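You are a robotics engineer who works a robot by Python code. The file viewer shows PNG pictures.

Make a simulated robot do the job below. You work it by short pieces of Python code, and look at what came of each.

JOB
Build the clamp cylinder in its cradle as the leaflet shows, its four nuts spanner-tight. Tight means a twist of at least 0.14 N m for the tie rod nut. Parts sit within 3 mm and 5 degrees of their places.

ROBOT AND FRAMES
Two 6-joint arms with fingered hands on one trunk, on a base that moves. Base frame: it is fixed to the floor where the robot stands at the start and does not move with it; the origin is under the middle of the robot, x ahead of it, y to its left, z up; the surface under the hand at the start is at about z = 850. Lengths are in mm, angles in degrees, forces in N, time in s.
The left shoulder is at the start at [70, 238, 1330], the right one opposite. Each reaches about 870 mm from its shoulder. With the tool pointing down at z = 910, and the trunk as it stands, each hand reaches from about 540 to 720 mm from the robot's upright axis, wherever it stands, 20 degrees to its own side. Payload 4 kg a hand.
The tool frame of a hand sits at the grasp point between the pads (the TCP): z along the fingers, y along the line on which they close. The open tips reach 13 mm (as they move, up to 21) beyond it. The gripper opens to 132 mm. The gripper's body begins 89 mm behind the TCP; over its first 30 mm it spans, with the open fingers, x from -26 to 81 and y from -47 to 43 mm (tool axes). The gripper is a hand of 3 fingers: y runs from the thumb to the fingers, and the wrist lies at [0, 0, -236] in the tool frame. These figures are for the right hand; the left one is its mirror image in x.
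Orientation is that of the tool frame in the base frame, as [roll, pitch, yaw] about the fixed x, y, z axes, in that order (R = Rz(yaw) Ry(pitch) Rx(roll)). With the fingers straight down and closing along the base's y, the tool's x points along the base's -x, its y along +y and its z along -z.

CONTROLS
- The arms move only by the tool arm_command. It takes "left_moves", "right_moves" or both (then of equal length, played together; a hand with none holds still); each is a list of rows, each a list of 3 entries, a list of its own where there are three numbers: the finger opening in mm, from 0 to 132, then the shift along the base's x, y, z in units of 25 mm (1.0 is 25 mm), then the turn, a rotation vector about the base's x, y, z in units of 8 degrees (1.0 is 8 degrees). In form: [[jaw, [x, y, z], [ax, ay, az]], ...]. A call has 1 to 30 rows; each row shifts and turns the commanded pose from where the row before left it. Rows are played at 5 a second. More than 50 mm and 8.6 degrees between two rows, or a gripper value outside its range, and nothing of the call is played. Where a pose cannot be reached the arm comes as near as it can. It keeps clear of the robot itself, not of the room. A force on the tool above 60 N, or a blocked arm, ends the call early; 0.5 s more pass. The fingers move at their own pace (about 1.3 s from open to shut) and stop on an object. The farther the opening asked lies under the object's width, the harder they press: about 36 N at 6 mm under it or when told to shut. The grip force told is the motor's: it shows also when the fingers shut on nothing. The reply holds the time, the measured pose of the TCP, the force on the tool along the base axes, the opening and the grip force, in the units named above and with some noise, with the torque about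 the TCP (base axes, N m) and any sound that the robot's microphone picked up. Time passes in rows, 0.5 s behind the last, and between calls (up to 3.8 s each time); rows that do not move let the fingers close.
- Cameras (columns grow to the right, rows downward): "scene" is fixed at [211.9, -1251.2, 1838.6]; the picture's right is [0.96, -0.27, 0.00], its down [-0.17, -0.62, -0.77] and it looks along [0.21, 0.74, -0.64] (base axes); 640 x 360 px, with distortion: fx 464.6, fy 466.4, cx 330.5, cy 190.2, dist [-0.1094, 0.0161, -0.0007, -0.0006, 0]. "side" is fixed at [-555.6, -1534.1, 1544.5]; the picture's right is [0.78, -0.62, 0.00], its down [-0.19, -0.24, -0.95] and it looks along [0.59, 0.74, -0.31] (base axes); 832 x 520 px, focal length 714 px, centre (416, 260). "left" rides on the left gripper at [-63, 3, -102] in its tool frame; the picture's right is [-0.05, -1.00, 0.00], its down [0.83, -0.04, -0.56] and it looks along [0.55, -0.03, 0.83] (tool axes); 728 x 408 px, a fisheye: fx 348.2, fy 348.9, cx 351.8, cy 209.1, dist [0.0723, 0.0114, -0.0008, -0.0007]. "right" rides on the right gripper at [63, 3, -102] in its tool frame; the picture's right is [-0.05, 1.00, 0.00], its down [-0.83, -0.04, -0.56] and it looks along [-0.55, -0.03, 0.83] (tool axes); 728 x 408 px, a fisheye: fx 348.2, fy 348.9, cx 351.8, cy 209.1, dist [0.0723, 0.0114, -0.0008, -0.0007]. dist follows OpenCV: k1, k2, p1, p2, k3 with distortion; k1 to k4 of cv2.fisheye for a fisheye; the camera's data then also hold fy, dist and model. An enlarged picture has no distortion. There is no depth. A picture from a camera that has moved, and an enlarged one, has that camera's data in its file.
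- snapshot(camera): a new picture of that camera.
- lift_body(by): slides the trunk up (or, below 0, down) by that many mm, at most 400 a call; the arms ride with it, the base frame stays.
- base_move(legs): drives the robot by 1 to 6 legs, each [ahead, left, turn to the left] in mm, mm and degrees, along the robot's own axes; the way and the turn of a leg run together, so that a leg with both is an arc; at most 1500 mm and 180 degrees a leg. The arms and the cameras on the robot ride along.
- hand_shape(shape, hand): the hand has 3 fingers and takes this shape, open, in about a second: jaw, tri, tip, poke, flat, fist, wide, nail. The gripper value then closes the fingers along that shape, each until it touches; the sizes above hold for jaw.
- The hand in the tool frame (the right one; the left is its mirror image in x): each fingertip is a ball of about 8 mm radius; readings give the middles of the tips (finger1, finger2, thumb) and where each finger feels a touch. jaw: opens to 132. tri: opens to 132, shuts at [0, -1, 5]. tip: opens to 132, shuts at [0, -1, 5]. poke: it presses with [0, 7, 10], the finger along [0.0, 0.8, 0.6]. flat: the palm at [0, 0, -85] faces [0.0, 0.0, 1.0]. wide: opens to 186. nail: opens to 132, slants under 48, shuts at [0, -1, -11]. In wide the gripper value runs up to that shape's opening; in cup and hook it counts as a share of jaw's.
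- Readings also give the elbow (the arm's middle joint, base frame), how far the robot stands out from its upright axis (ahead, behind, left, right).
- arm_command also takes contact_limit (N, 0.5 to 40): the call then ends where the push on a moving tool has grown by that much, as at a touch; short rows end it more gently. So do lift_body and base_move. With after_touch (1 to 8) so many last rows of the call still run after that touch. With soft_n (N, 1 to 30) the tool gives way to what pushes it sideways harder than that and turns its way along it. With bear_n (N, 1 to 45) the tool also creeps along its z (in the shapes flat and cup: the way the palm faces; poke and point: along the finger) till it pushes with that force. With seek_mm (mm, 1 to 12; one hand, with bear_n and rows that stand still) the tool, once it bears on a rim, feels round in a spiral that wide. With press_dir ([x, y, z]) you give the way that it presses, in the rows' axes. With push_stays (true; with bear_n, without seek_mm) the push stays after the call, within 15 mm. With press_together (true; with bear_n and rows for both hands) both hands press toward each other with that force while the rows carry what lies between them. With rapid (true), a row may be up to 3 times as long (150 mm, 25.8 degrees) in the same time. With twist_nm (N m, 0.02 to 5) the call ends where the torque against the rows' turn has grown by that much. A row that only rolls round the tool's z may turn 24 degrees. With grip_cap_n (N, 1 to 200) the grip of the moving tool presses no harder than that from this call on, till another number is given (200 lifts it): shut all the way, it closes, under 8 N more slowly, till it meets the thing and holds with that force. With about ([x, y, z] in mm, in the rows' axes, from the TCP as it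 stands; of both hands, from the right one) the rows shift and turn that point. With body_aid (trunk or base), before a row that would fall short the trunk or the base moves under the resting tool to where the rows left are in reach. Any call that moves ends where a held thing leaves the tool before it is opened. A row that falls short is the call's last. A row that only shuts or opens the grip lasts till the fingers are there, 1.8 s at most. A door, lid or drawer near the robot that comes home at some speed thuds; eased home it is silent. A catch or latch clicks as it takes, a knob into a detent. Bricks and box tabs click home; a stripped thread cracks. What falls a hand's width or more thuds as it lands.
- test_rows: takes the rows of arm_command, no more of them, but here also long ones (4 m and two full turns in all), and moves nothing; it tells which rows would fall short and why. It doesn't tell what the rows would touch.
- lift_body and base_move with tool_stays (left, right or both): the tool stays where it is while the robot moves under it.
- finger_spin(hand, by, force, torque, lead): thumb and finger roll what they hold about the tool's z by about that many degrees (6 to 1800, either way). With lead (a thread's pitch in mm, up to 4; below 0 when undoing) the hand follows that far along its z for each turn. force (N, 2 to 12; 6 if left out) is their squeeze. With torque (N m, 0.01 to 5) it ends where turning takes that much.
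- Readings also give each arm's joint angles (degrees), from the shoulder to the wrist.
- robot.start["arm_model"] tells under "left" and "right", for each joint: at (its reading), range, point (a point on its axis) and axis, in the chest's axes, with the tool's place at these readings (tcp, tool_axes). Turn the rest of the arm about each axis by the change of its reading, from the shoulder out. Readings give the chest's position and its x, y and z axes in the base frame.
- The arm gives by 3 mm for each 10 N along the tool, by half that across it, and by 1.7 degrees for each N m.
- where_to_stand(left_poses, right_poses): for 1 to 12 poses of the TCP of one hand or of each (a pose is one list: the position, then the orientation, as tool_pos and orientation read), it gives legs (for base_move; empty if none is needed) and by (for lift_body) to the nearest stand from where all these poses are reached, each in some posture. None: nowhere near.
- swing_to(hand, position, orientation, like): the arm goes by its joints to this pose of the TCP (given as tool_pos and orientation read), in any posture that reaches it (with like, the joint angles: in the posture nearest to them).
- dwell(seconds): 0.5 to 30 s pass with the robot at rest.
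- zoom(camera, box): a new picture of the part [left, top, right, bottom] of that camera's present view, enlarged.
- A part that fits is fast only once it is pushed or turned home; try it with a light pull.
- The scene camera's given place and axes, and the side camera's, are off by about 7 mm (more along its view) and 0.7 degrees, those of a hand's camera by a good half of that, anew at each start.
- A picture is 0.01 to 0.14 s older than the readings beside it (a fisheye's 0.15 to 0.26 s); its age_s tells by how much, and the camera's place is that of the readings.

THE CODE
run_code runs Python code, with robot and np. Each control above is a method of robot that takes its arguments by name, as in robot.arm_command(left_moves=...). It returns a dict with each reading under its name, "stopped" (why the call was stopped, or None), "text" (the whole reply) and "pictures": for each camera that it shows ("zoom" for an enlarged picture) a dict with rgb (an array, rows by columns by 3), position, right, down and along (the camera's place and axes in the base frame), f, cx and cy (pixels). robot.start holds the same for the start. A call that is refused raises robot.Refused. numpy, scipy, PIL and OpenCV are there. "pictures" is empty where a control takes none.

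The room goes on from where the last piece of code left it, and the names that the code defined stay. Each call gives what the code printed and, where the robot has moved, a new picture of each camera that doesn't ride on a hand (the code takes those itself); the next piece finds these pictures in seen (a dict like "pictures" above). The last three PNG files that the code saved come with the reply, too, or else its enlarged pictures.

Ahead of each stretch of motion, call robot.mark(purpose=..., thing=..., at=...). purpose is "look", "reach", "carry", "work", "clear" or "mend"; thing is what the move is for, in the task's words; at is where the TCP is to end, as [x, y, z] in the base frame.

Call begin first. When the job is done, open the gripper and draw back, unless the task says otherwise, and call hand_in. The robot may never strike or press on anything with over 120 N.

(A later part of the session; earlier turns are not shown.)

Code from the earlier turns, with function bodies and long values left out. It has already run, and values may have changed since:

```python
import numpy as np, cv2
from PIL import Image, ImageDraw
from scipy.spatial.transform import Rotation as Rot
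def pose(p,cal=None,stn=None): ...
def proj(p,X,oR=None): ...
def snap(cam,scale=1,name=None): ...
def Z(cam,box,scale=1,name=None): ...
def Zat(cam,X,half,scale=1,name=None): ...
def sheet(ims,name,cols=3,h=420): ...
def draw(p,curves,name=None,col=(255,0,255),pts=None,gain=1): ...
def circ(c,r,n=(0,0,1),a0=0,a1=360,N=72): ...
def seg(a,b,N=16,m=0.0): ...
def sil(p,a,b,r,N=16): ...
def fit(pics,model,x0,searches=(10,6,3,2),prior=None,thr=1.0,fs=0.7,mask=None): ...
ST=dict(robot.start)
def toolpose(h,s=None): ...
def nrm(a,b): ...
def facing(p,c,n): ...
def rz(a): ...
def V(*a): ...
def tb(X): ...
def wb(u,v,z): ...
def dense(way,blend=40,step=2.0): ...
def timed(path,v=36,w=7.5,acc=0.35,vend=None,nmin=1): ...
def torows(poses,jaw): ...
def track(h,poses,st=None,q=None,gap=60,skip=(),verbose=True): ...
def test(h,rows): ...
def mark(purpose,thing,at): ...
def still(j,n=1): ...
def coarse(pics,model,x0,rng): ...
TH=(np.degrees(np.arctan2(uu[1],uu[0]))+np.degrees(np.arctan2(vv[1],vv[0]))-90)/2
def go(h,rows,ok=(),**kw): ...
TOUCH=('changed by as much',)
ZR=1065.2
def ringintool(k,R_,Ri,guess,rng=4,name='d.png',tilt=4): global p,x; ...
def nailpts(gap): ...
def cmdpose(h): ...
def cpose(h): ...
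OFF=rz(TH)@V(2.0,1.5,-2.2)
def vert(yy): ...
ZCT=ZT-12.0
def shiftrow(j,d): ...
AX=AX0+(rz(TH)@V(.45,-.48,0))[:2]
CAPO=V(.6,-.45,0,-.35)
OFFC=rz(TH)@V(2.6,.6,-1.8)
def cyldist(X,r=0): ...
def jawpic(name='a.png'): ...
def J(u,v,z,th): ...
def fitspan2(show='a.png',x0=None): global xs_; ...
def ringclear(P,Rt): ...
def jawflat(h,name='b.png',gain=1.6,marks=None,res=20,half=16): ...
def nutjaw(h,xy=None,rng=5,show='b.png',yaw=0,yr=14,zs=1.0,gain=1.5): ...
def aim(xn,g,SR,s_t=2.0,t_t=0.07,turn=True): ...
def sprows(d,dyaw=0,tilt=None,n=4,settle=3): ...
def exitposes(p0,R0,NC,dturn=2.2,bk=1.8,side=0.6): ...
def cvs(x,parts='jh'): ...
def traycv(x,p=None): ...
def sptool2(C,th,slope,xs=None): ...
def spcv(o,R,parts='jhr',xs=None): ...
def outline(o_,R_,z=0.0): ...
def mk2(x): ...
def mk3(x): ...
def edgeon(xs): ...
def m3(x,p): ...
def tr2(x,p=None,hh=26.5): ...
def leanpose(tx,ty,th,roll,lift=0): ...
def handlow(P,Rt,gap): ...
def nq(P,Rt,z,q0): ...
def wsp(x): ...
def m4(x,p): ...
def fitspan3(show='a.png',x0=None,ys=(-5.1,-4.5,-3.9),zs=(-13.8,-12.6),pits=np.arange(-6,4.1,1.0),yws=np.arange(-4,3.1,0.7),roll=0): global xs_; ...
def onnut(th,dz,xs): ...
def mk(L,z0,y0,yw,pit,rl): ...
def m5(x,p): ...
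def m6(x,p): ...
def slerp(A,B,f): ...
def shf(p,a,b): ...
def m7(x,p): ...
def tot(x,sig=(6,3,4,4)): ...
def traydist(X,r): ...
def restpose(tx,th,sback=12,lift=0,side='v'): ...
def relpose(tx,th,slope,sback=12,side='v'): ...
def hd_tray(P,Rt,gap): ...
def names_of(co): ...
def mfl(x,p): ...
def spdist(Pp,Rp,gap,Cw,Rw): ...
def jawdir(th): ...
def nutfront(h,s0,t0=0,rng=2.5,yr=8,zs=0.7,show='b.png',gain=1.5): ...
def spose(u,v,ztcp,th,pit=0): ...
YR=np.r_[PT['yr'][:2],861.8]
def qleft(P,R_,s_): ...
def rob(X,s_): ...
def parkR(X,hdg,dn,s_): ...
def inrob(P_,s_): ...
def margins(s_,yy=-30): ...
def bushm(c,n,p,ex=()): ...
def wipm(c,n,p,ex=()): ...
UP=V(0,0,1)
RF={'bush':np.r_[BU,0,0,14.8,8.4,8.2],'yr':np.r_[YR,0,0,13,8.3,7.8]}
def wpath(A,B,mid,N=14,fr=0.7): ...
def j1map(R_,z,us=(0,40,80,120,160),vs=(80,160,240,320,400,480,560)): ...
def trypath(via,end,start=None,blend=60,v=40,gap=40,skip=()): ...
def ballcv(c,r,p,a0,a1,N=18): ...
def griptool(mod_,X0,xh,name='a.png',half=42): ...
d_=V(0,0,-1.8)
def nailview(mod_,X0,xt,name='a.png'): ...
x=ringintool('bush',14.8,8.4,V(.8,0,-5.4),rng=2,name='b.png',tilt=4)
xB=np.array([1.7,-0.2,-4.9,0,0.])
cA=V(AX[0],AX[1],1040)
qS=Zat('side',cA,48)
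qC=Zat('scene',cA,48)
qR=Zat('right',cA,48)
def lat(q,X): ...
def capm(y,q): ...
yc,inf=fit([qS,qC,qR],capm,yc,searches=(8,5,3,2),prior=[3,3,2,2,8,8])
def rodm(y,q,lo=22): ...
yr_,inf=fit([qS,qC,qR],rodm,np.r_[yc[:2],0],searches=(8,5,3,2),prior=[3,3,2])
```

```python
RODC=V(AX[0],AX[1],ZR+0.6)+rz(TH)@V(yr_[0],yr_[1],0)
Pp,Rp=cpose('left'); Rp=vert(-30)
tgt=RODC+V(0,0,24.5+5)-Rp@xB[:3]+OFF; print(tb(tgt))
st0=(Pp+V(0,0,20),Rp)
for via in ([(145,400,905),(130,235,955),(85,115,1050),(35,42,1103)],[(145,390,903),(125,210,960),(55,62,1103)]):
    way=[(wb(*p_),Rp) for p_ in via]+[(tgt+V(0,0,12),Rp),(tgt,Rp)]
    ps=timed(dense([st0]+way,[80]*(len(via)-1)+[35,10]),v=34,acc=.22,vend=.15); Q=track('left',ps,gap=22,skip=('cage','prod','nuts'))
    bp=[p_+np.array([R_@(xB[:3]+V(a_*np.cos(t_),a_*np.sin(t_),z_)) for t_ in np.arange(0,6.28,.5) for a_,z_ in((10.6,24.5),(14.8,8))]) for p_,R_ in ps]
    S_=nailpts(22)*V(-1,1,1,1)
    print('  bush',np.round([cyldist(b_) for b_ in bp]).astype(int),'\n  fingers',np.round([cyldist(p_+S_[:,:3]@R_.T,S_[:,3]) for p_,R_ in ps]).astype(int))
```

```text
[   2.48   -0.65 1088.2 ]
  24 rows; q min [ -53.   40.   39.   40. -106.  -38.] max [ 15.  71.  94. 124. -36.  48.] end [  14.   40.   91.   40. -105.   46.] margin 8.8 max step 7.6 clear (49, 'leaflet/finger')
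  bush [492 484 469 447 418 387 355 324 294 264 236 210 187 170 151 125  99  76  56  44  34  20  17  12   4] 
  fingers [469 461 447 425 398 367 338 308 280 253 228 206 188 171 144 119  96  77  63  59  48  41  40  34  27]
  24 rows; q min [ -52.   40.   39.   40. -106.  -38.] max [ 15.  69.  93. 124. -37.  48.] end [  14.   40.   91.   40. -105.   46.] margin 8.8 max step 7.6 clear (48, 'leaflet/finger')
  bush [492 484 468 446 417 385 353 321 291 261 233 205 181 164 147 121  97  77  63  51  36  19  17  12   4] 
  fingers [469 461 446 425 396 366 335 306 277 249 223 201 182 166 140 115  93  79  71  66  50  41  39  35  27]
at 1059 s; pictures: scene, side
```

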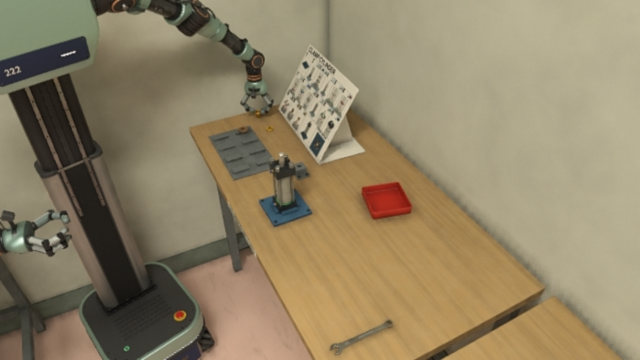

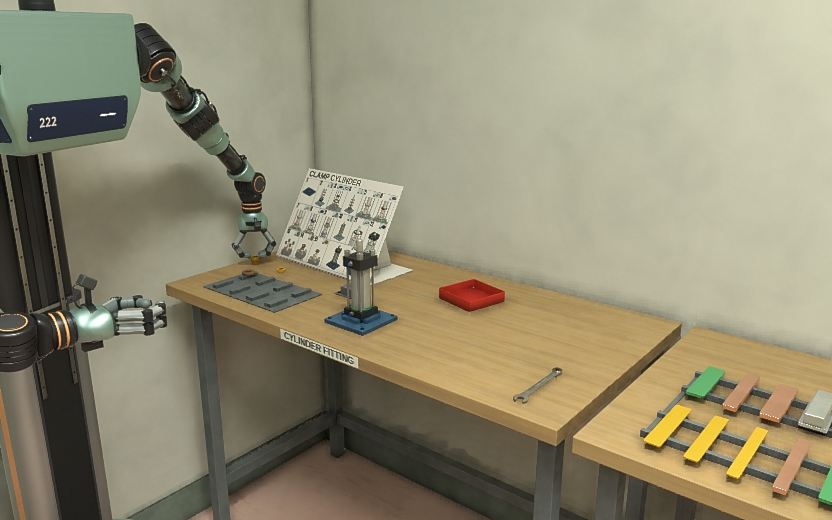

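```python
mark('carry','brass bush onto the piston rod and into the top cap',tgt)
r=go('left',[shiftrow(14,V(0,0,dz_)) for dz_ in (2,5,7,6)],ok=())
print(ST['left_touch'],ST['left_fingertips'])
x=ringintool('bush',14.8,8.4,xB[:3],rng=2,name='b.png',tilt=4)
```

```text
t=1060.8 left tb=[127.25 566.6  888.2 ] pos=[366.5, 418.6, 888.2] ori=[179.9, 0.0, 72.3] F=[0.1, -0.1, -0.5] T=[-0.02, -0.03, -0.01] gap=21.3 grip=5.6 q=[-51.  56.  40. 126. -40. -38.]
   stopped: None | left_touch: [[-7.3, 12.5, -3.9], [6.7, 13.5, -3.5], [4.2, -15.0, -4.2]] | left joints allow a turn about the tool's z of: [130.0, -210.0]
[[-7.3, 12.5, -3.9], [6.7, 13.5, -3.5], [4.2, -15.0, -4.2]] [[-12.2, 17.5, -11.5], [12.1, 18.4, -11.5], [-0.6, -20.3, -12.2]]
  held ring (tool): [ 2.14 -0.31 -4.37 -0.28  2.47] med 0.65
at 1061 s; pictures: scene, side, b.png
```

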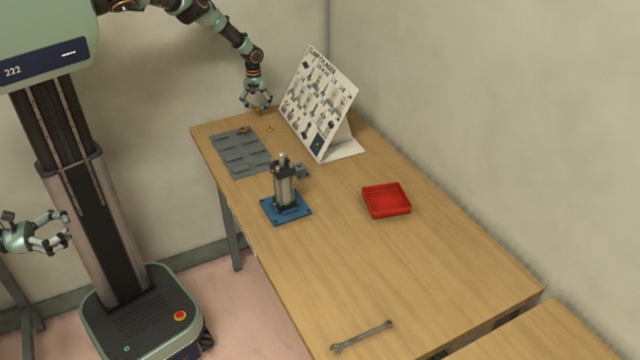

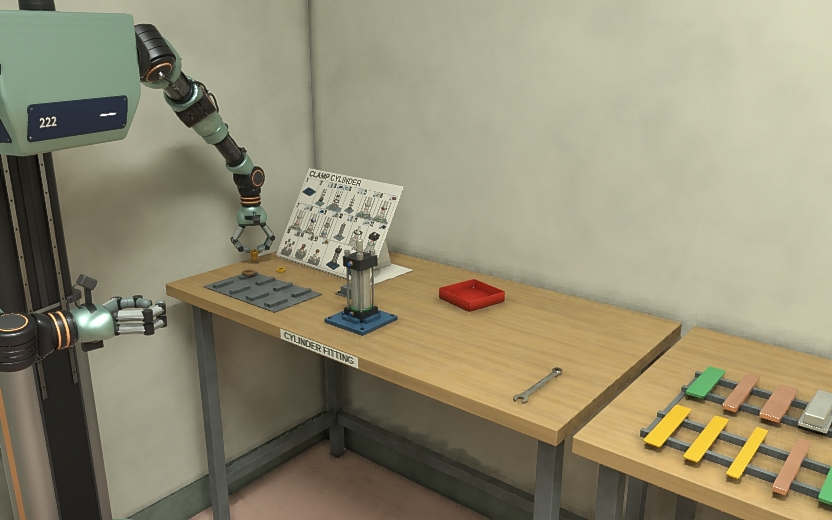

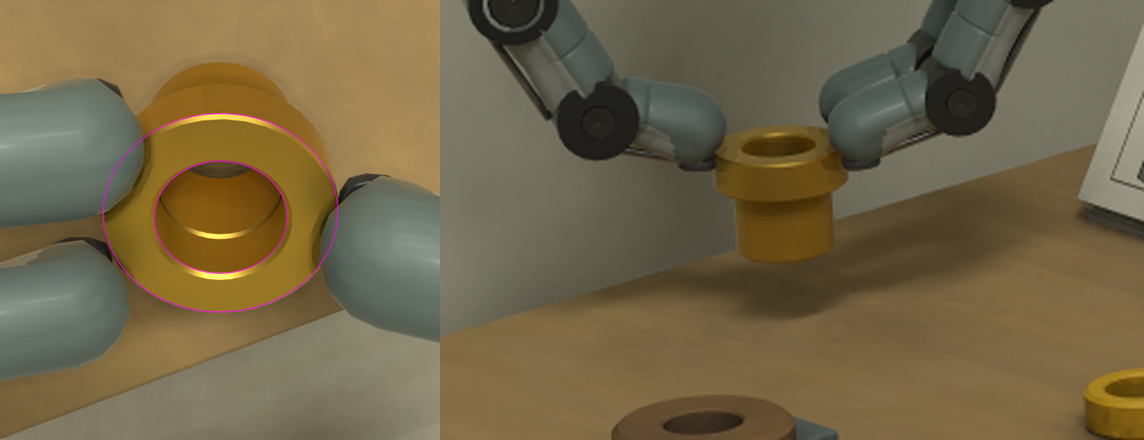

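```python
xB=np.array([1.9,-0.3,-4.7,0,0.])
tgt=RODC+V(0,0,24.5+6)-Rp@xB[:3]+OFF
via=[(145,390,903),(125,210,960),(55,62,1104)]
way=[(wb(*p_),Rp) for p_ in via]+[(tgt+V(0,0,12),Rp),(tgt,Rp)]
ps=timed(dense([cpose('left')]+way,[80,80,35,10]),v=33,acc=.22,vend=.15); Q=track('left',ps,gap=22,skip=('cage','prod','nuts'))
rows=torows(ps,14); print(len(rows))
r=go('left',(rows+still(14,3))[:30],ok=())
print(ST['left_touch'])
def partrod(mod_,zc,name='a.png',half=42,lo=22,rod=True,tilt=3):
    "held part against the rod's tip, by the two fixed cameras and the parked right hand's"
    global qS,qC,qR
    cA=V(RODC[0],RODC[1],zc); snap('right')
    qS=Zat('side',cA,half); qC=Zat('scene',cA,half); qR=Zat('right',cA,half)
    y=np.r_[0,0,yc[4],yc[5]]
    capR=lambda y,q:capm(np.r_[yc[:4],y[0],y[1]],q)
    qq=qR; qR=Zat('right',V(RODC[0],RODC[1],1020),48); o2,inf=fit([qR],capR,yc[4:6].copy(),searches=(8,5,3,2),prior=[3,3]); yc[4:6]=o2; qR=qq
    p0,R0=toolpose('left'); c0=p0+R0@xB[:3]-OFF
    def pm(y,q):
        c=y[:3].copy()
        if q is qR: c=c+lat(q,c)*yc[4]+UP*yc[5]
        return mod_(c,nrm(y[3],y[4]),q)
    y=coarse([qS,qC,qR],pm,np.r_[c0,0,0],{0:(4,.7),1:(4,.7),2:(3,1)})
    y,inf=fit([qS,qC,qR],pm,y,searches=(6,4,3,2),prior=[3,3,3,tilt,tilt]); n=nrm(y[3],y[4])
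    y2=yr_
    if rod: y2,inf2=fit([qS,qC,qR],lambda y,q:rodm(y,q,lo),yr_.copy(),searches=(5,3,2),prior=[2,2,1])
    rc=V(AX[0],AX[1],ZR)+rz(TH)@y2[:3]; bc=V(AX[0],AX[1],ZCT)+rz(TH)@yc[:3]
    print('  top face - rod tip (bench)',(rz(-TH)@(y[:3]-rc)).round(2),'- bore',(rz(-TH)@(y[:3]-bc)).round(2),'lean of its axis',np.degrees(rz(-TH)@n)[:2].round(1),'med %.2f'%inf['med'],'cmd-vision',(rz(-TH)@(cmdpose('left')+R0@xB[:3]-y[:3])).round(1))
    sheet([np.asarray(draw(q,pm(y,q)+(rodm(y2,q,lo) if rod else []),gain=1.3))[:,max(0,(q['rgb'].shape[1]-q['rgb'].shape[0])//2):][:,:q['rgb'].shape[0]] for q in(qS,qC,qR)],name,3,460)
    return y[:3],n,rc,bc
def bushlow(c,n,p,ex=()):
    c=np.asarray(c,float); a=facing(p,c,n); el=np.degrees(np.arcsin((pose(p)[0]-c)[2]/np.linalg.norm(pose(p)[0]-c)))
    top=8.2+11*np.tan(np.radians(max(el,0)))+1
    return [circ(c-n*8.2,14.8,n,a0=a-80,a1=a+80,N=24),circ(c-n*24.5,10.3,n,a0=a-70,a1=a+70,N=20)]+sil(p,c-n*4.5,c-n*7.5,14.8,5)+sil(p,c-n*top,c-n*23.3,10.6,12)
cb,nb,rc,bc=partrod(bushlow,1068)
```

```text
25 rows; q min [ -52.   40.   39.   40. -106.  -38.] max [ 15.  69.  93. 124. -37.  48.] end [  15.   40.   91.   40. -105.   46.] margin 8.7 max step 7.4 clear (48, 'leaflet/finger')
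25
t=1067.2 left tb=[   2.79   -0.61 1090.5 ] pos=[367.8, -162.1, 1090.5] ori=[179.9, 0.0, 72.7] F=[-0.6, 0.4, -0.9] T=[0.01, 0.0, 0.0] gap=20.2 grip=5.8 q=[  13.   41.   93.   42. -105.   48.]
   stopped: None | left_mean force: [0.04, 0.14, -0.82] | left_touch: [[-6.9, 11.7, -4.8], [6.1, 13.7, -3.6], [3.7, -15.0, -4.3]] | right_mean force: [-0.05, 0.09, -0.03] | left joints allow a turn about the tool's z of: [220.0, -120.0]
[[-6.9, 11.7, -4.8], [6.1, 13.7, -3.6], [3.7, -15.0, -4.3]]
  top face - rod tip (bench) [-0.36 -0.51 31.94] - bore [-0.42 -0.29 73.02] lean of its axis [-0.2  1.2] med 0.50 cmd-vision [ 1.9  2.9 -3.5]
at 1067 s; pictures: scene, side, a.png
```

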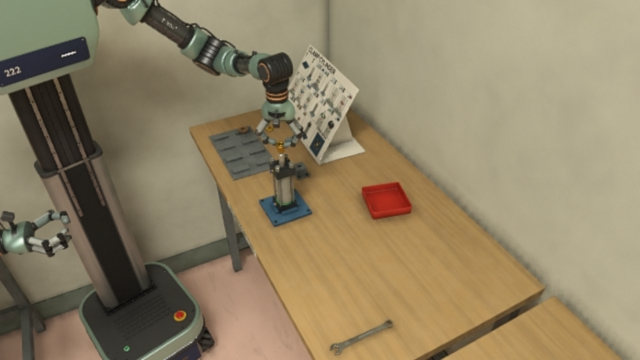

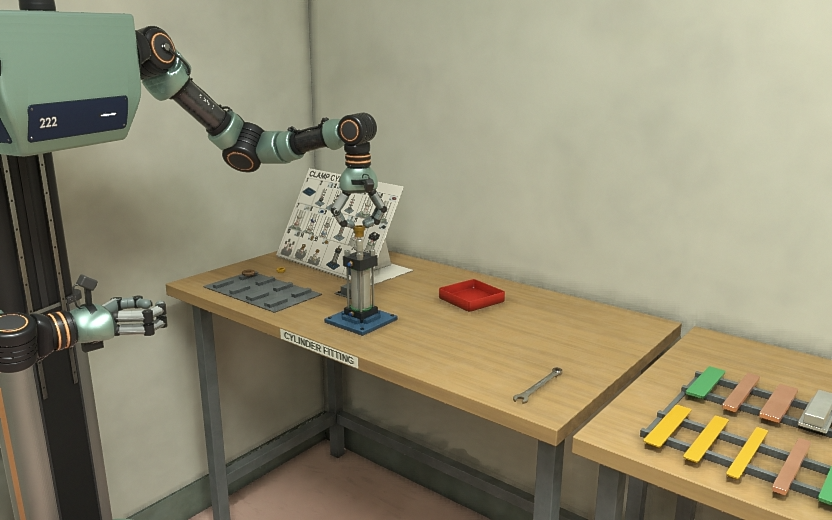

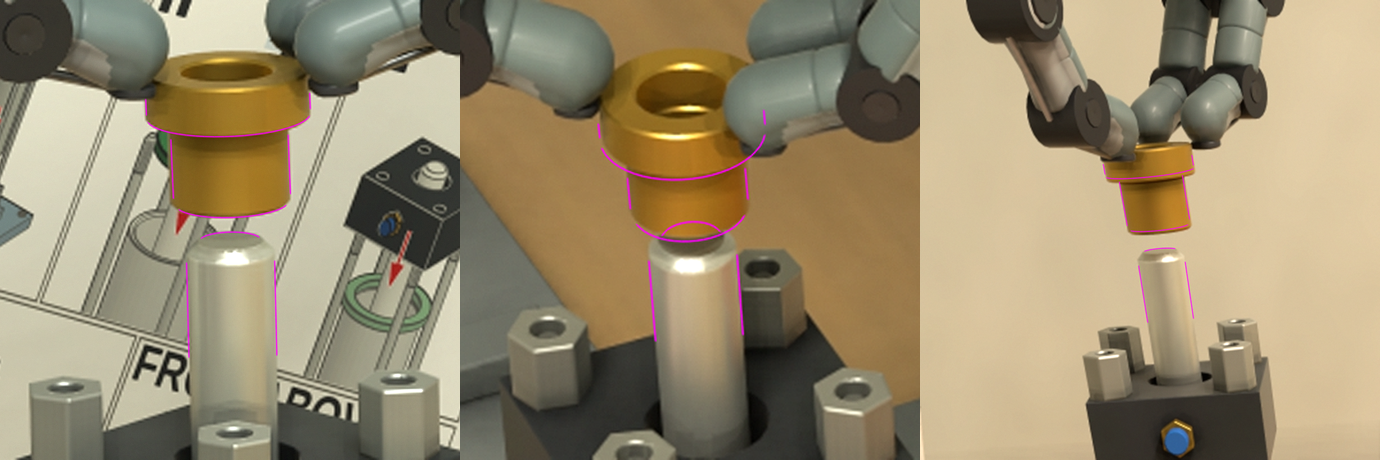

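```python
def slidedown(cb,nb,aimc,ztop,jaw,thing,lim=2.0,k=0.9,kt=0.7,steps=(-.5,-1.5,-2.5,-3,-3.5),tail=(-2.5,-2,-1.5,-1)):
    p0,R0=toolpose('left'); rv=np.degrees(np.cross(nb,UP))*kt
    dR=Rot.from_rotvec(rv,degrees=True).as_matrix(); arm=R0@xB[:3]
    d=(aimc-cb)*k+arm-dR@arm; d[2]=0; dz=ztop-cb[2]; mark('carry',thing,p0+d+V(0,0,dz))
    rest=dz-sum(steps)-sum(tail); n_=max(int(np.ceil(-rest/4.5)),0)
    zs_=list(steps)+[rest/n_]*n_+list(tail) if n_ else list(np.r_[steps,tail]*dz/(sum(steps)+sum(tail)))
    rows=[[jaw,[float(a) for a in (V(0,0,z_)+d*(.6 if i==0 else .4 if i==1 else 0))/25],[float(a) for a in rv*(.6 if i==0 else .4 if i==1 else 0)/8]] for i,z_ in enumerate(zs_)]
    print('  shift',(rz(-TH)@d).round(2),'tilt',rv.round(2),'dz %.1f'%dz,len(rows))
    go('left',rows+still(jaw,1),ok=TOUCH,contact_limit=lim); print(ST['left_touch'])
slidedown(cb,nb,(rc+bc)/2,1044.5,14,'brass bush down the piston rod into the top cap')
p0_,R0_=toolpose('left'); print(tb(p0_+R0_@xB[:3]-rz(TH)@V(1.9,2.9,-3.5)))
cA=V(RODC[0],RODC[1],1040); snap('right')
sheet([Zat(c_,cA,40)['rgb'] for c_ in('side','scene','right')],'a.png',3,400)
pl=Zat('left',p0_+R0_@xB[:3],34,1,'b.png')
```

```text
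shift [0.34 0.43 0.  ] tilt [ 0.83  0.3  -0.  ] dz -53.5 17
t=1070.9 left tb=[   2.44   -0.33 1042.3 ] pos=[367.4, -161.9, 1042.3] ori=[-179.4, -0.5, 72.7] F=[0.5, -0.3, -0.4] T=[0.02, 0.0, -0.01] gap=20.1 grip=6.6 q=[  12.   37.   87.   37. -101.   44.]
   stopped: stopped in row 16 (left hand): the force on the tool changed by as much as was asked; the commanded pose now lies on the row's line, as far along as the tool got | left_touch: [[-6.9, 12.6, -4.7], [7.1, 13.8, -2.5], [3.3, -14.6, -3.7]] | left joints allow a turn about the tool's z of: [210.0, -120.0] | stopped in row 16 (left hand): the force on the tool changed by as much as was asked; the commanded pose now lies on the row's line, as far along as the tool got
[[-6.9, 12.6, -4.7], [7.1, 13.8, -2.5], [3.3, -14.6, -3.7]]
[   1.24   -1.49 1050.52]
at 1071 s; pictures: scene, side, a.png, b.png
```

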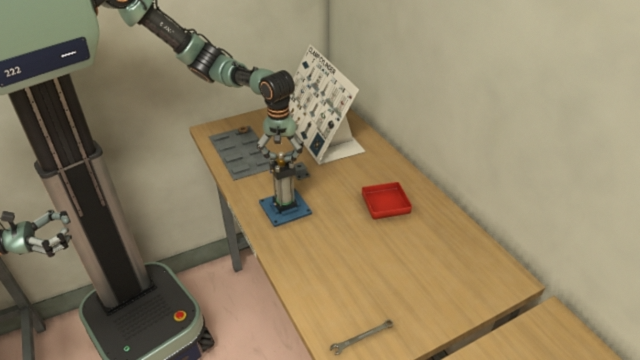

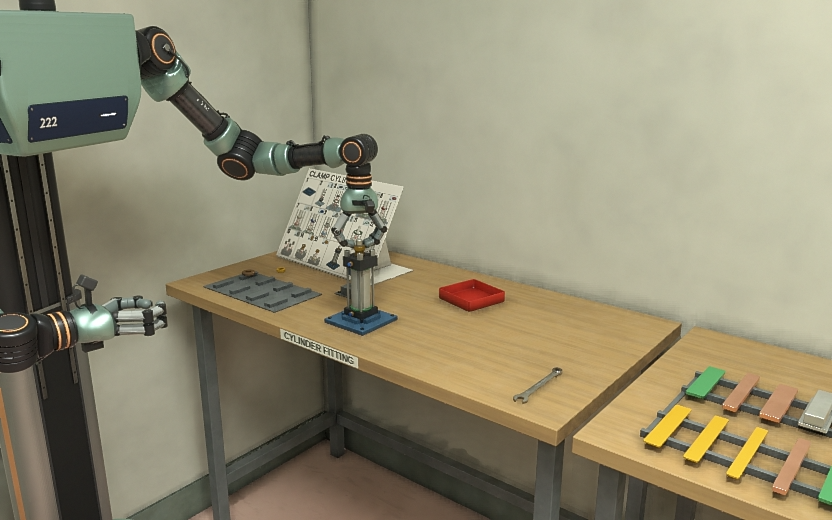

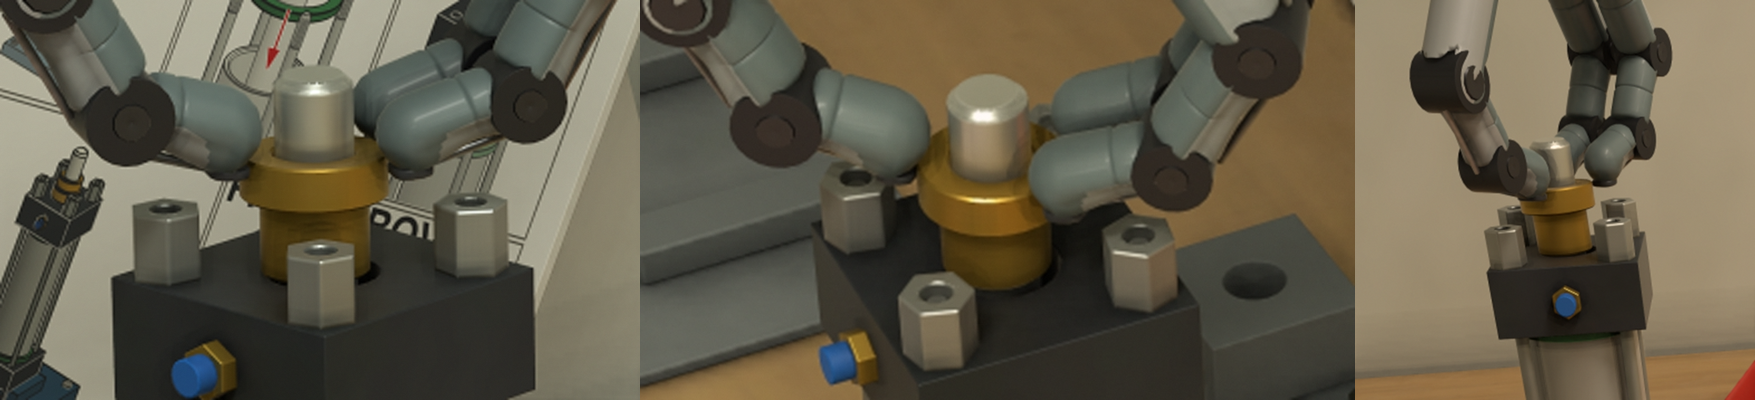

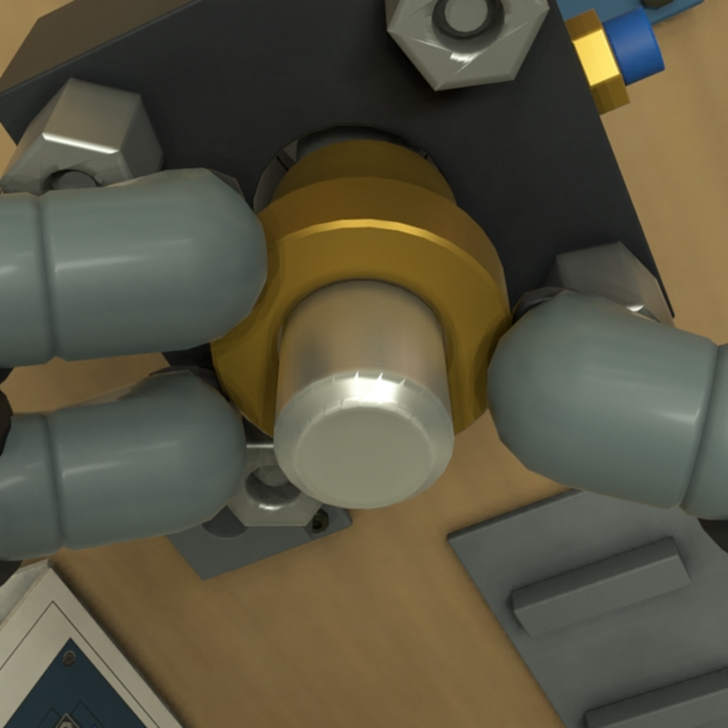

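```python
def bushmid(c,n,p,ex=()):
    c=np.asarray(c,float); a=facing(p,c,n); el=np.degrees(np.arcsin((pose(p)[0]-c)[2]/np.linalg.norm(pose(p)[0]-c)))
    top=8.2+11*np.tan(np.radians(max(el,0)))+1
    return [circ(c-n*8.2,14.8,n,a0=a-70,a1=a+70,N=24)]+sil(p,c-n*top,c-n*22.5,10.6,12)
cb,nb,rc,bc=partrod(bushmid,1038,half=34,rod=False,tilt=1.5)
low=cb-nb*24.5; print('lower end - bore',rz(-TH)@(low-bc), 'cmd-reading',rz(-TH)@(cmdpose('left')-toolpose('left')[0]))
```

```text
top face - rod tip (bench) [ -0.05   1.08 -16.71] - bore [-0.08  1.31 24.53] lean of its axis [1.1 1.1] med 0.45 cmd-vision [ 1.5  1.4 -3.3]
lower end - bore [-0.54  0.86  0.04] cmd-reading [-0.49  0.45 -0.81]
at 1071 s; pictures: scene, side, a.png
```

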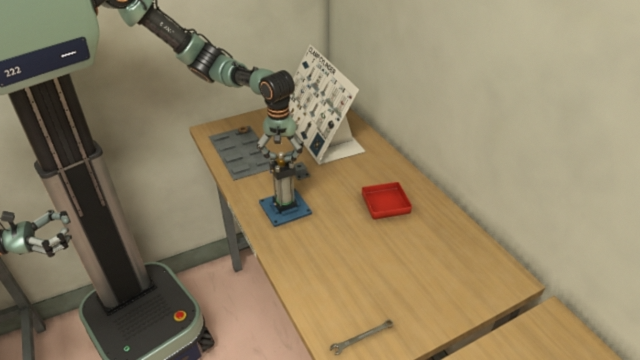

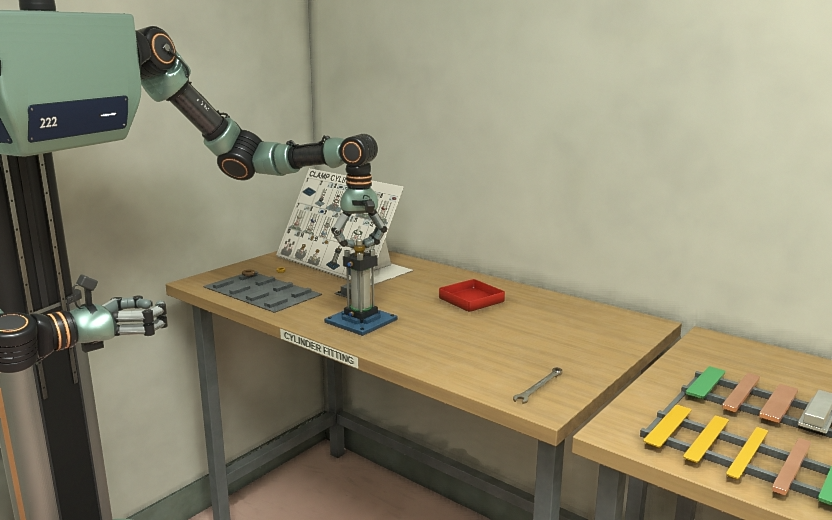

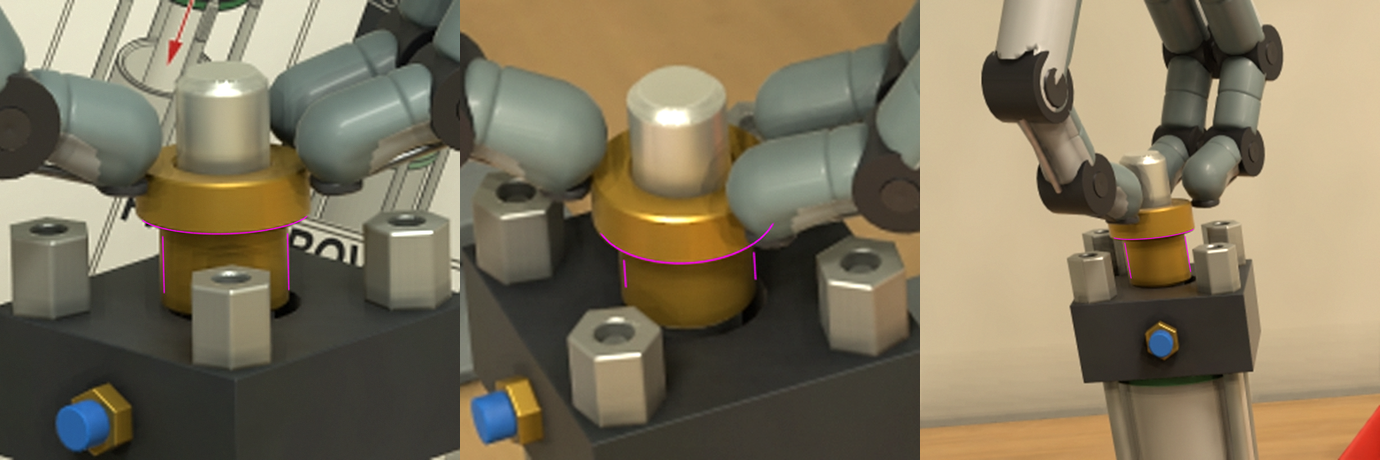

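```python
d_=rz(TH)@V(0.7,-1.4,0)
rows=[shiftrow(14,d_*.5+V(0,0,.5)),shiftrow(14,d_*.5),shiftrow(14,V(0,0,0))]+[shiftrow(14,V(0,0,-z_)) for z_ in (.6,.9,1.2,1.2,1.0,.6)]+still(14,1)
r=go('left',rows,ok=TOUCH,contact_limit=2.0); print(ST['left_touch'])
cb,nb,rc,bc=partrod(bushmid,1038,half=34,rod=False,tilt=1.5)
p0_,R0_=toolpose('left'); pl=Zat('left',p0_+R0_@xB[:3],34,1,'b.png')
```

```text
t=1073.1 left tb=[   2.94   -1.77 1038.6 ] pos=[368.2, -163.2, 1038.6] ori=[-179.4, -0.5, 72.7] F=[-0.2, 0.5, -0.7] T=[0.01, 0.01, 0.0] gap=20.3 grip=5.6 q=[  13.   36.   86.   36. -100.   43.]
   stopped: None | left_touch: [[-7.6, 11.7, -4.2], [7.2, 13.9, -2.7], [3.8, -14.5, -3.4]] | left joints allow a turn about the tool's z of: [210.0, -130.0]
[[-7.6, 11.7, -4.2], [7.2, 13.9, -2.7], [3.8, -14.5, -3.4]]
  top face - rod tip (bench) [  1.21  -0.99 -20.25] - bore [ 1.18 -0.77 20.98] lean of its axis [0.7 0.1] med 0.49 cmd-vision [ 1.   2.2 -4.7]
at 1073 s; pictures: scene, side, a.png, b.png
```

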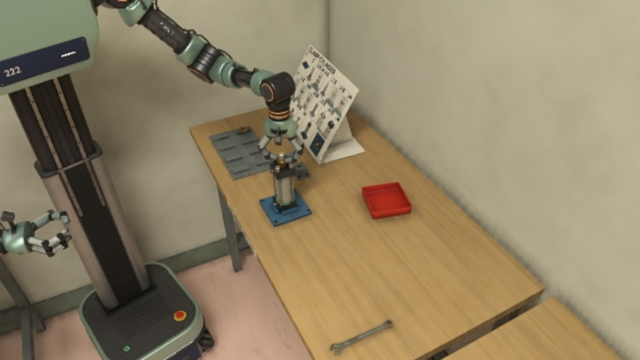

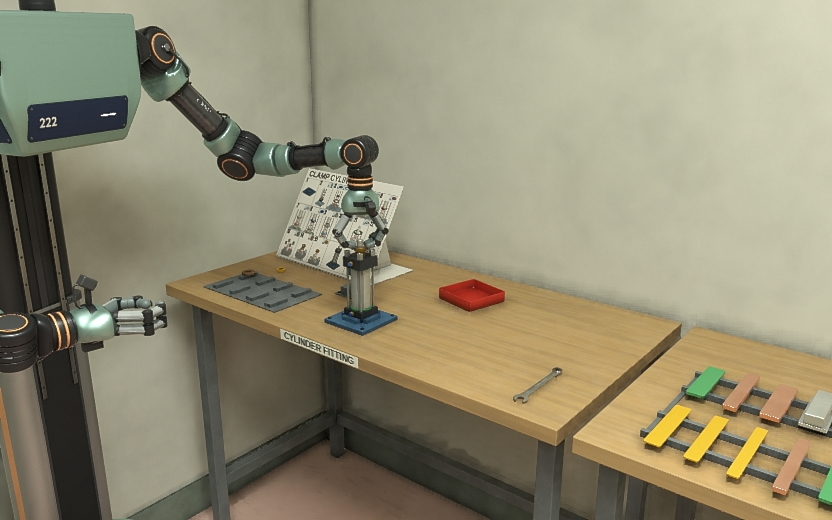

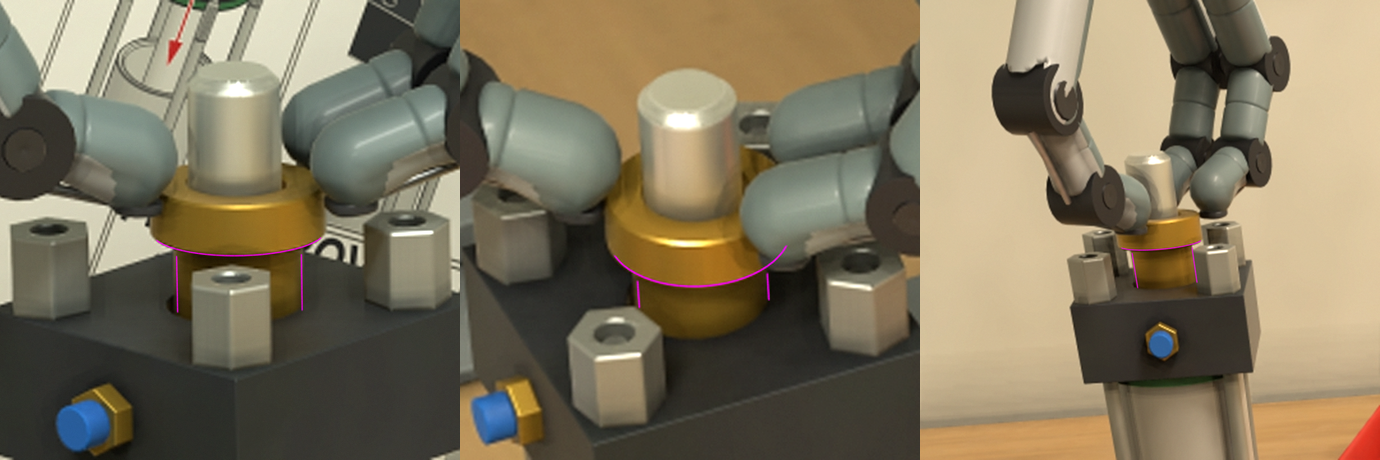

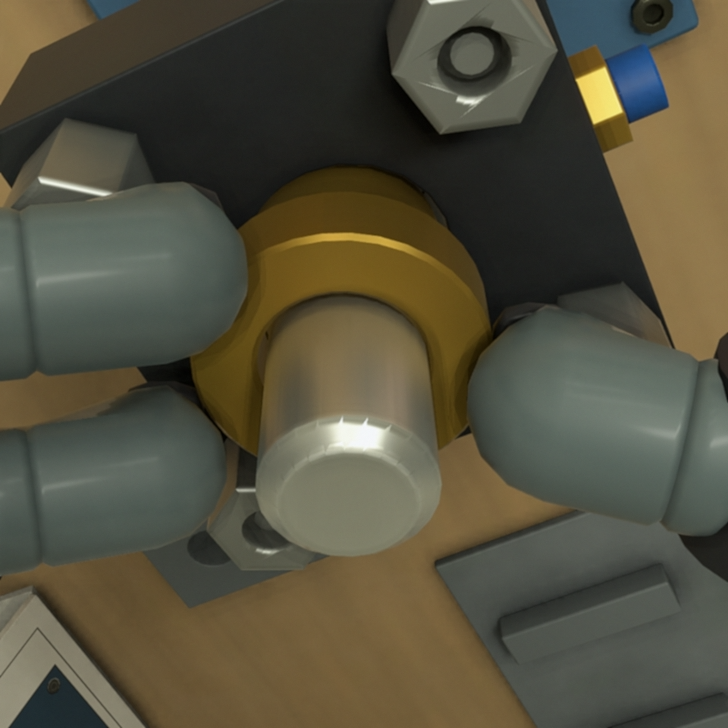

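```python
d_=rz(TH)@V(-0.3,0.2,0)
rows=[shiftrow(14,d_+V(0,0,-1.1)),shiftrow(14,V(0,0,-0.9)),shiftrow(14,V(0,0,0))]+[[j_,[0,0,0],[0,0,0]] for j_ in (22,27,34)]+still(34,1)
r=go('left',rows,ok=TOUCH,contact_limit=3.0); print(r.get('heard'))
cA=V(RODC[0],RODC[1],1035); snap('right')
sheet([Zat(c_,cA,36)['rgb'] for c_ in('side','scene','right')],'a.png',3,400)
p0_,R0_=toolpose('left'); pl=Zat('left',p0_+R0_@V(0,0,3),34,1,'b.png')
```

```text
t=1075.3 left tb=[   2.93   -2.28 1035.1 ] pos=[368.3, -163.7, 1035.1] ori=[-179.4, -0.5, 72.7] F=[-0.4, -0.3, -1.2] T=[-0.01, 0.0, 0.01] gap=31.3 grip=0.0 q=[  13.   36.   86.   36. -100.   43.]
   stopped: None | left_mean force: [-0.12, 0.01, -0.07] | right_mean force: [-0.22, 0.07, -0.21] | left joints allow a turn about the tool's z of: [210.0, -130.0]
None
at 1075 s; pictures: scene, side, a.png, b.png
```

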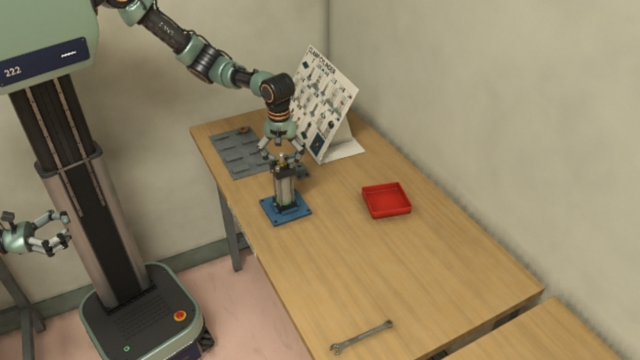

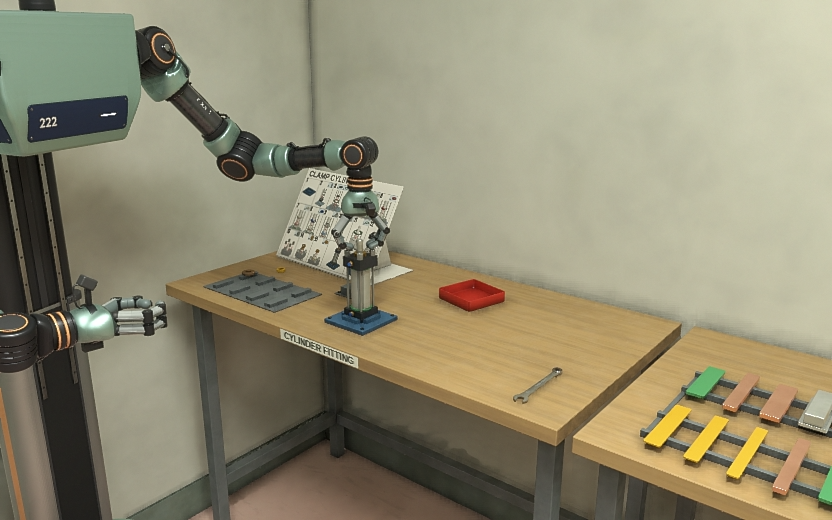

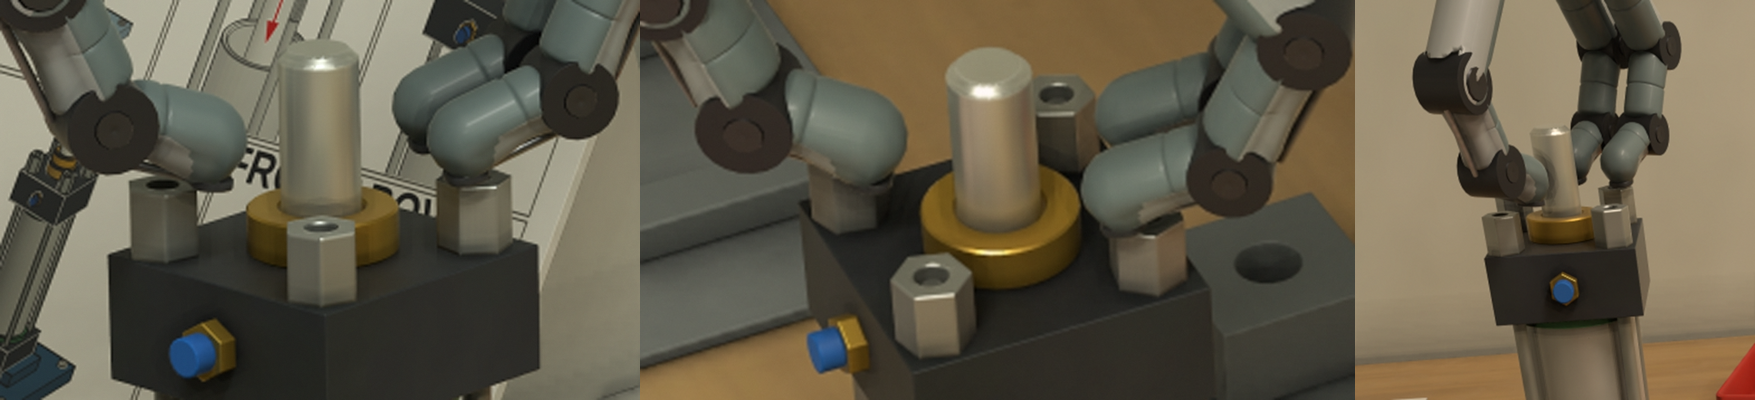

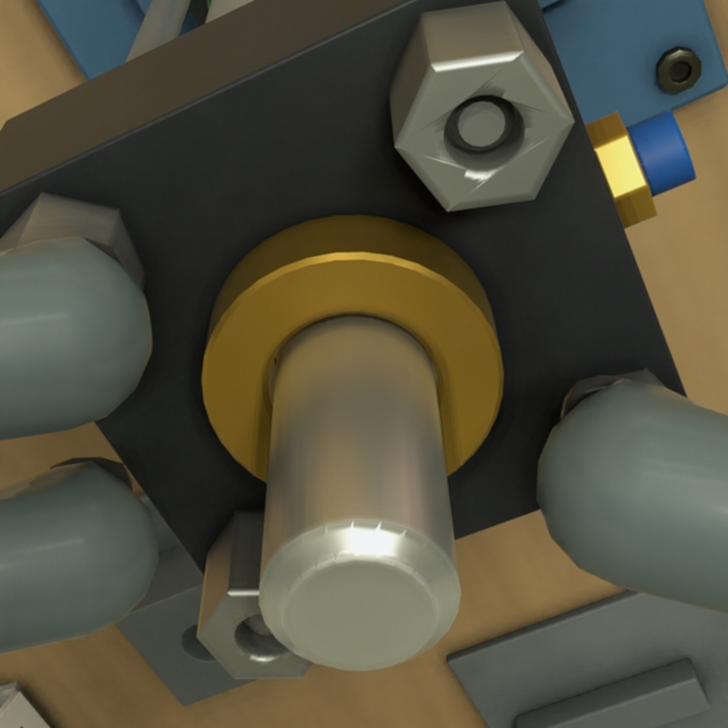

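```python
A_=Zat('side',YR-V(0,0,4),24); B_=Zat('scene',YR-V(0,0,4),24)
yw_,inf=fit([A_,B_],lambda y,q:wipm(y,UP,q),YR.copy(),searches=(6,4,3,2),prior=[3,3,1]); print(tb(yw_),inf['med'])
L_=Z('side',(310,235,362,275))
sheet([draw(A_,wipm(yw_,UP,A_)),B_['rgb'],L_['rgb']],'a.png',3,380)
RF['yr'][:3]=yw_
OFW=rz(TH)@V(0,1.0,-4.1); Rg=vert(-30); Pw=yw_-Rg@V(.6,.2,-5.6)+OFW
Pp,Rp=cpose('left')
way=[(Pp+V(0,0,46),Rg),(wb(70,85,1070),Rg),(wb(125,215,955),Rg),(Pw+V(0,0,30),Rg),(Pw+V(0,0,12),Rg)]
ps=timed(dense([(Pp,Rp)]+way,[10,60,80,12]),v=40,acc=.25,vend=.15); Q=track('left',ps,gap=36,skip=('cage','prod','nuts'))
S_=nailpts(36)*V(-1,1,1,1)
print('fingers',np.round([cyldist(p_+S_[:,:3]@R_.T+OFFC-rz(TH)@V(1,2,-4.5),S_[:,3]) for p_,R_ in ps]).astype(int))
rows=torows(ps,36); test('left',rows)
```

```text
[131.01 449.96 861.87] 0.831330389029699
  19 rows; q min [ -48.   35.   49.   35. -103.  -12.] max [ 14.  69.  91. 103. -38.  46.] end [-40.  57.  49.  99. -41. -12.] margin 12.1 max step 8.4 clear (35, 'leaflet/finger')
fingers [  2   8  13  23  43  58  78  99 126 157 177 198 224 253 283 310 332 349 355 354]
  test: every row is in reach
left fingertips at the last pose, as now bent (base frame): [[415.0, 287.0, 875.0], [423.0, 310.0, 875.0], [370.0, 314.0, 876.0]]
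at 1075 s; pictures: scene, side, a.png
```

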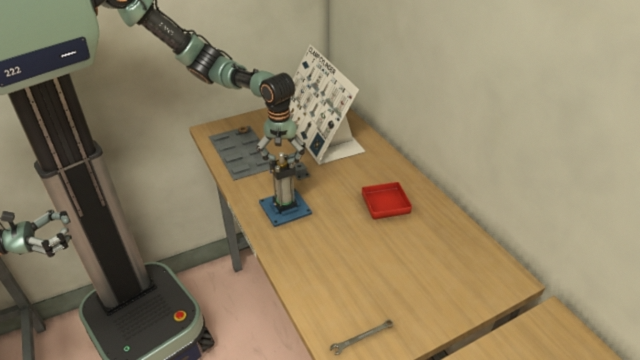

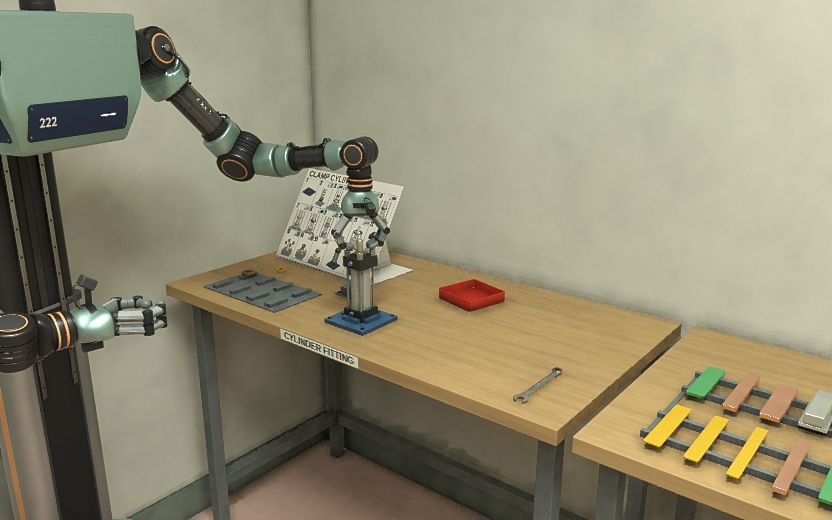

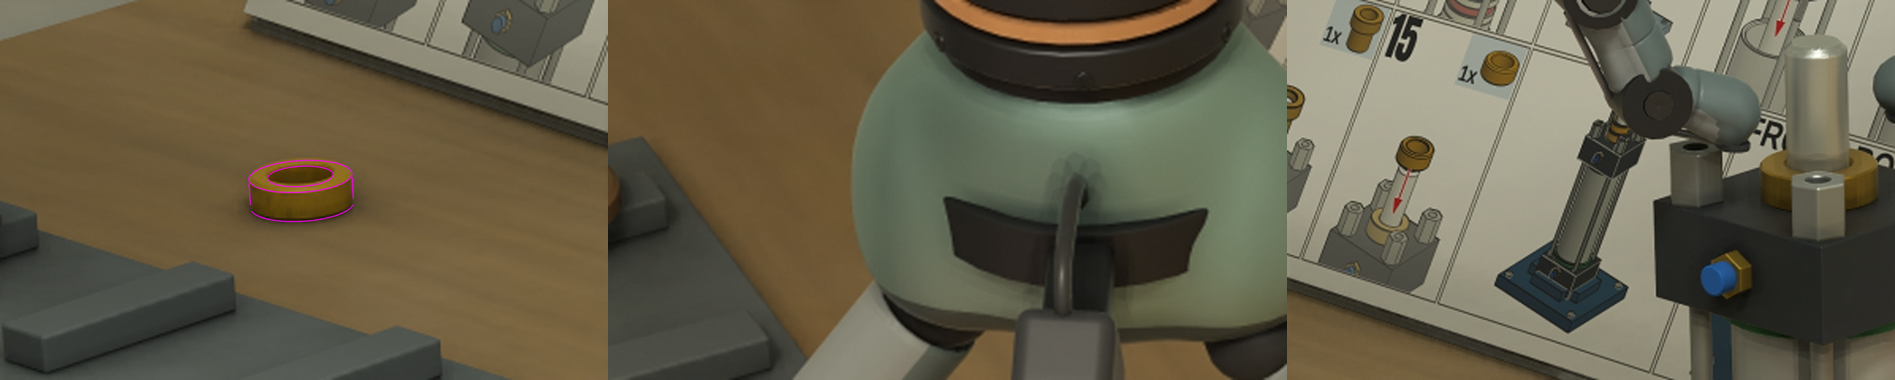

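```python
mark('reach','yellow wiper ring',Pw)
r=go('left',rows+still(36,2),ok=())
x=ringintool('yr',13,8.3,V(.6,.2,6.4),rng=5,name='a.png',tilt=1)
xg_=griptool(wipm,yw_,x,'b.png')
print('cmd-reading',(cmdpose('left')-toolpose('left')[0])@toolpose('left')[1])
```

```text
t=1079.6 left tb=[130.98 453.2  863.7 ] pos=[394.7, 308.7, 863.7] ori=[-179.8, 0.1, 72.5] F=[-0.6, 0.7, 0.5] T=[0.02, -0.01, 0.0] gap=34.6 grip=0.0 q=[-41.  57.  50. 100. -40. -13.]
   stopped: None | left_mean force: [-0.29, 0.07, 0.12] | right_mean force: [0.03, -0.1, 0.05] | left joints allow a turn about the tool's z of: [160.0, -180.0]
  held ring (tool): [ 0.38  2.65  6.84 -0.23 -0.07] med 0.28
  part in tool [-0.64  2.66  5.09] med 0.61 1.06 world [131.7 450.7 861.5]
cmd-reading [-2.22  0.91 -0.16]
at 1080 s; pictures: scene, side, a.png, b.png
```

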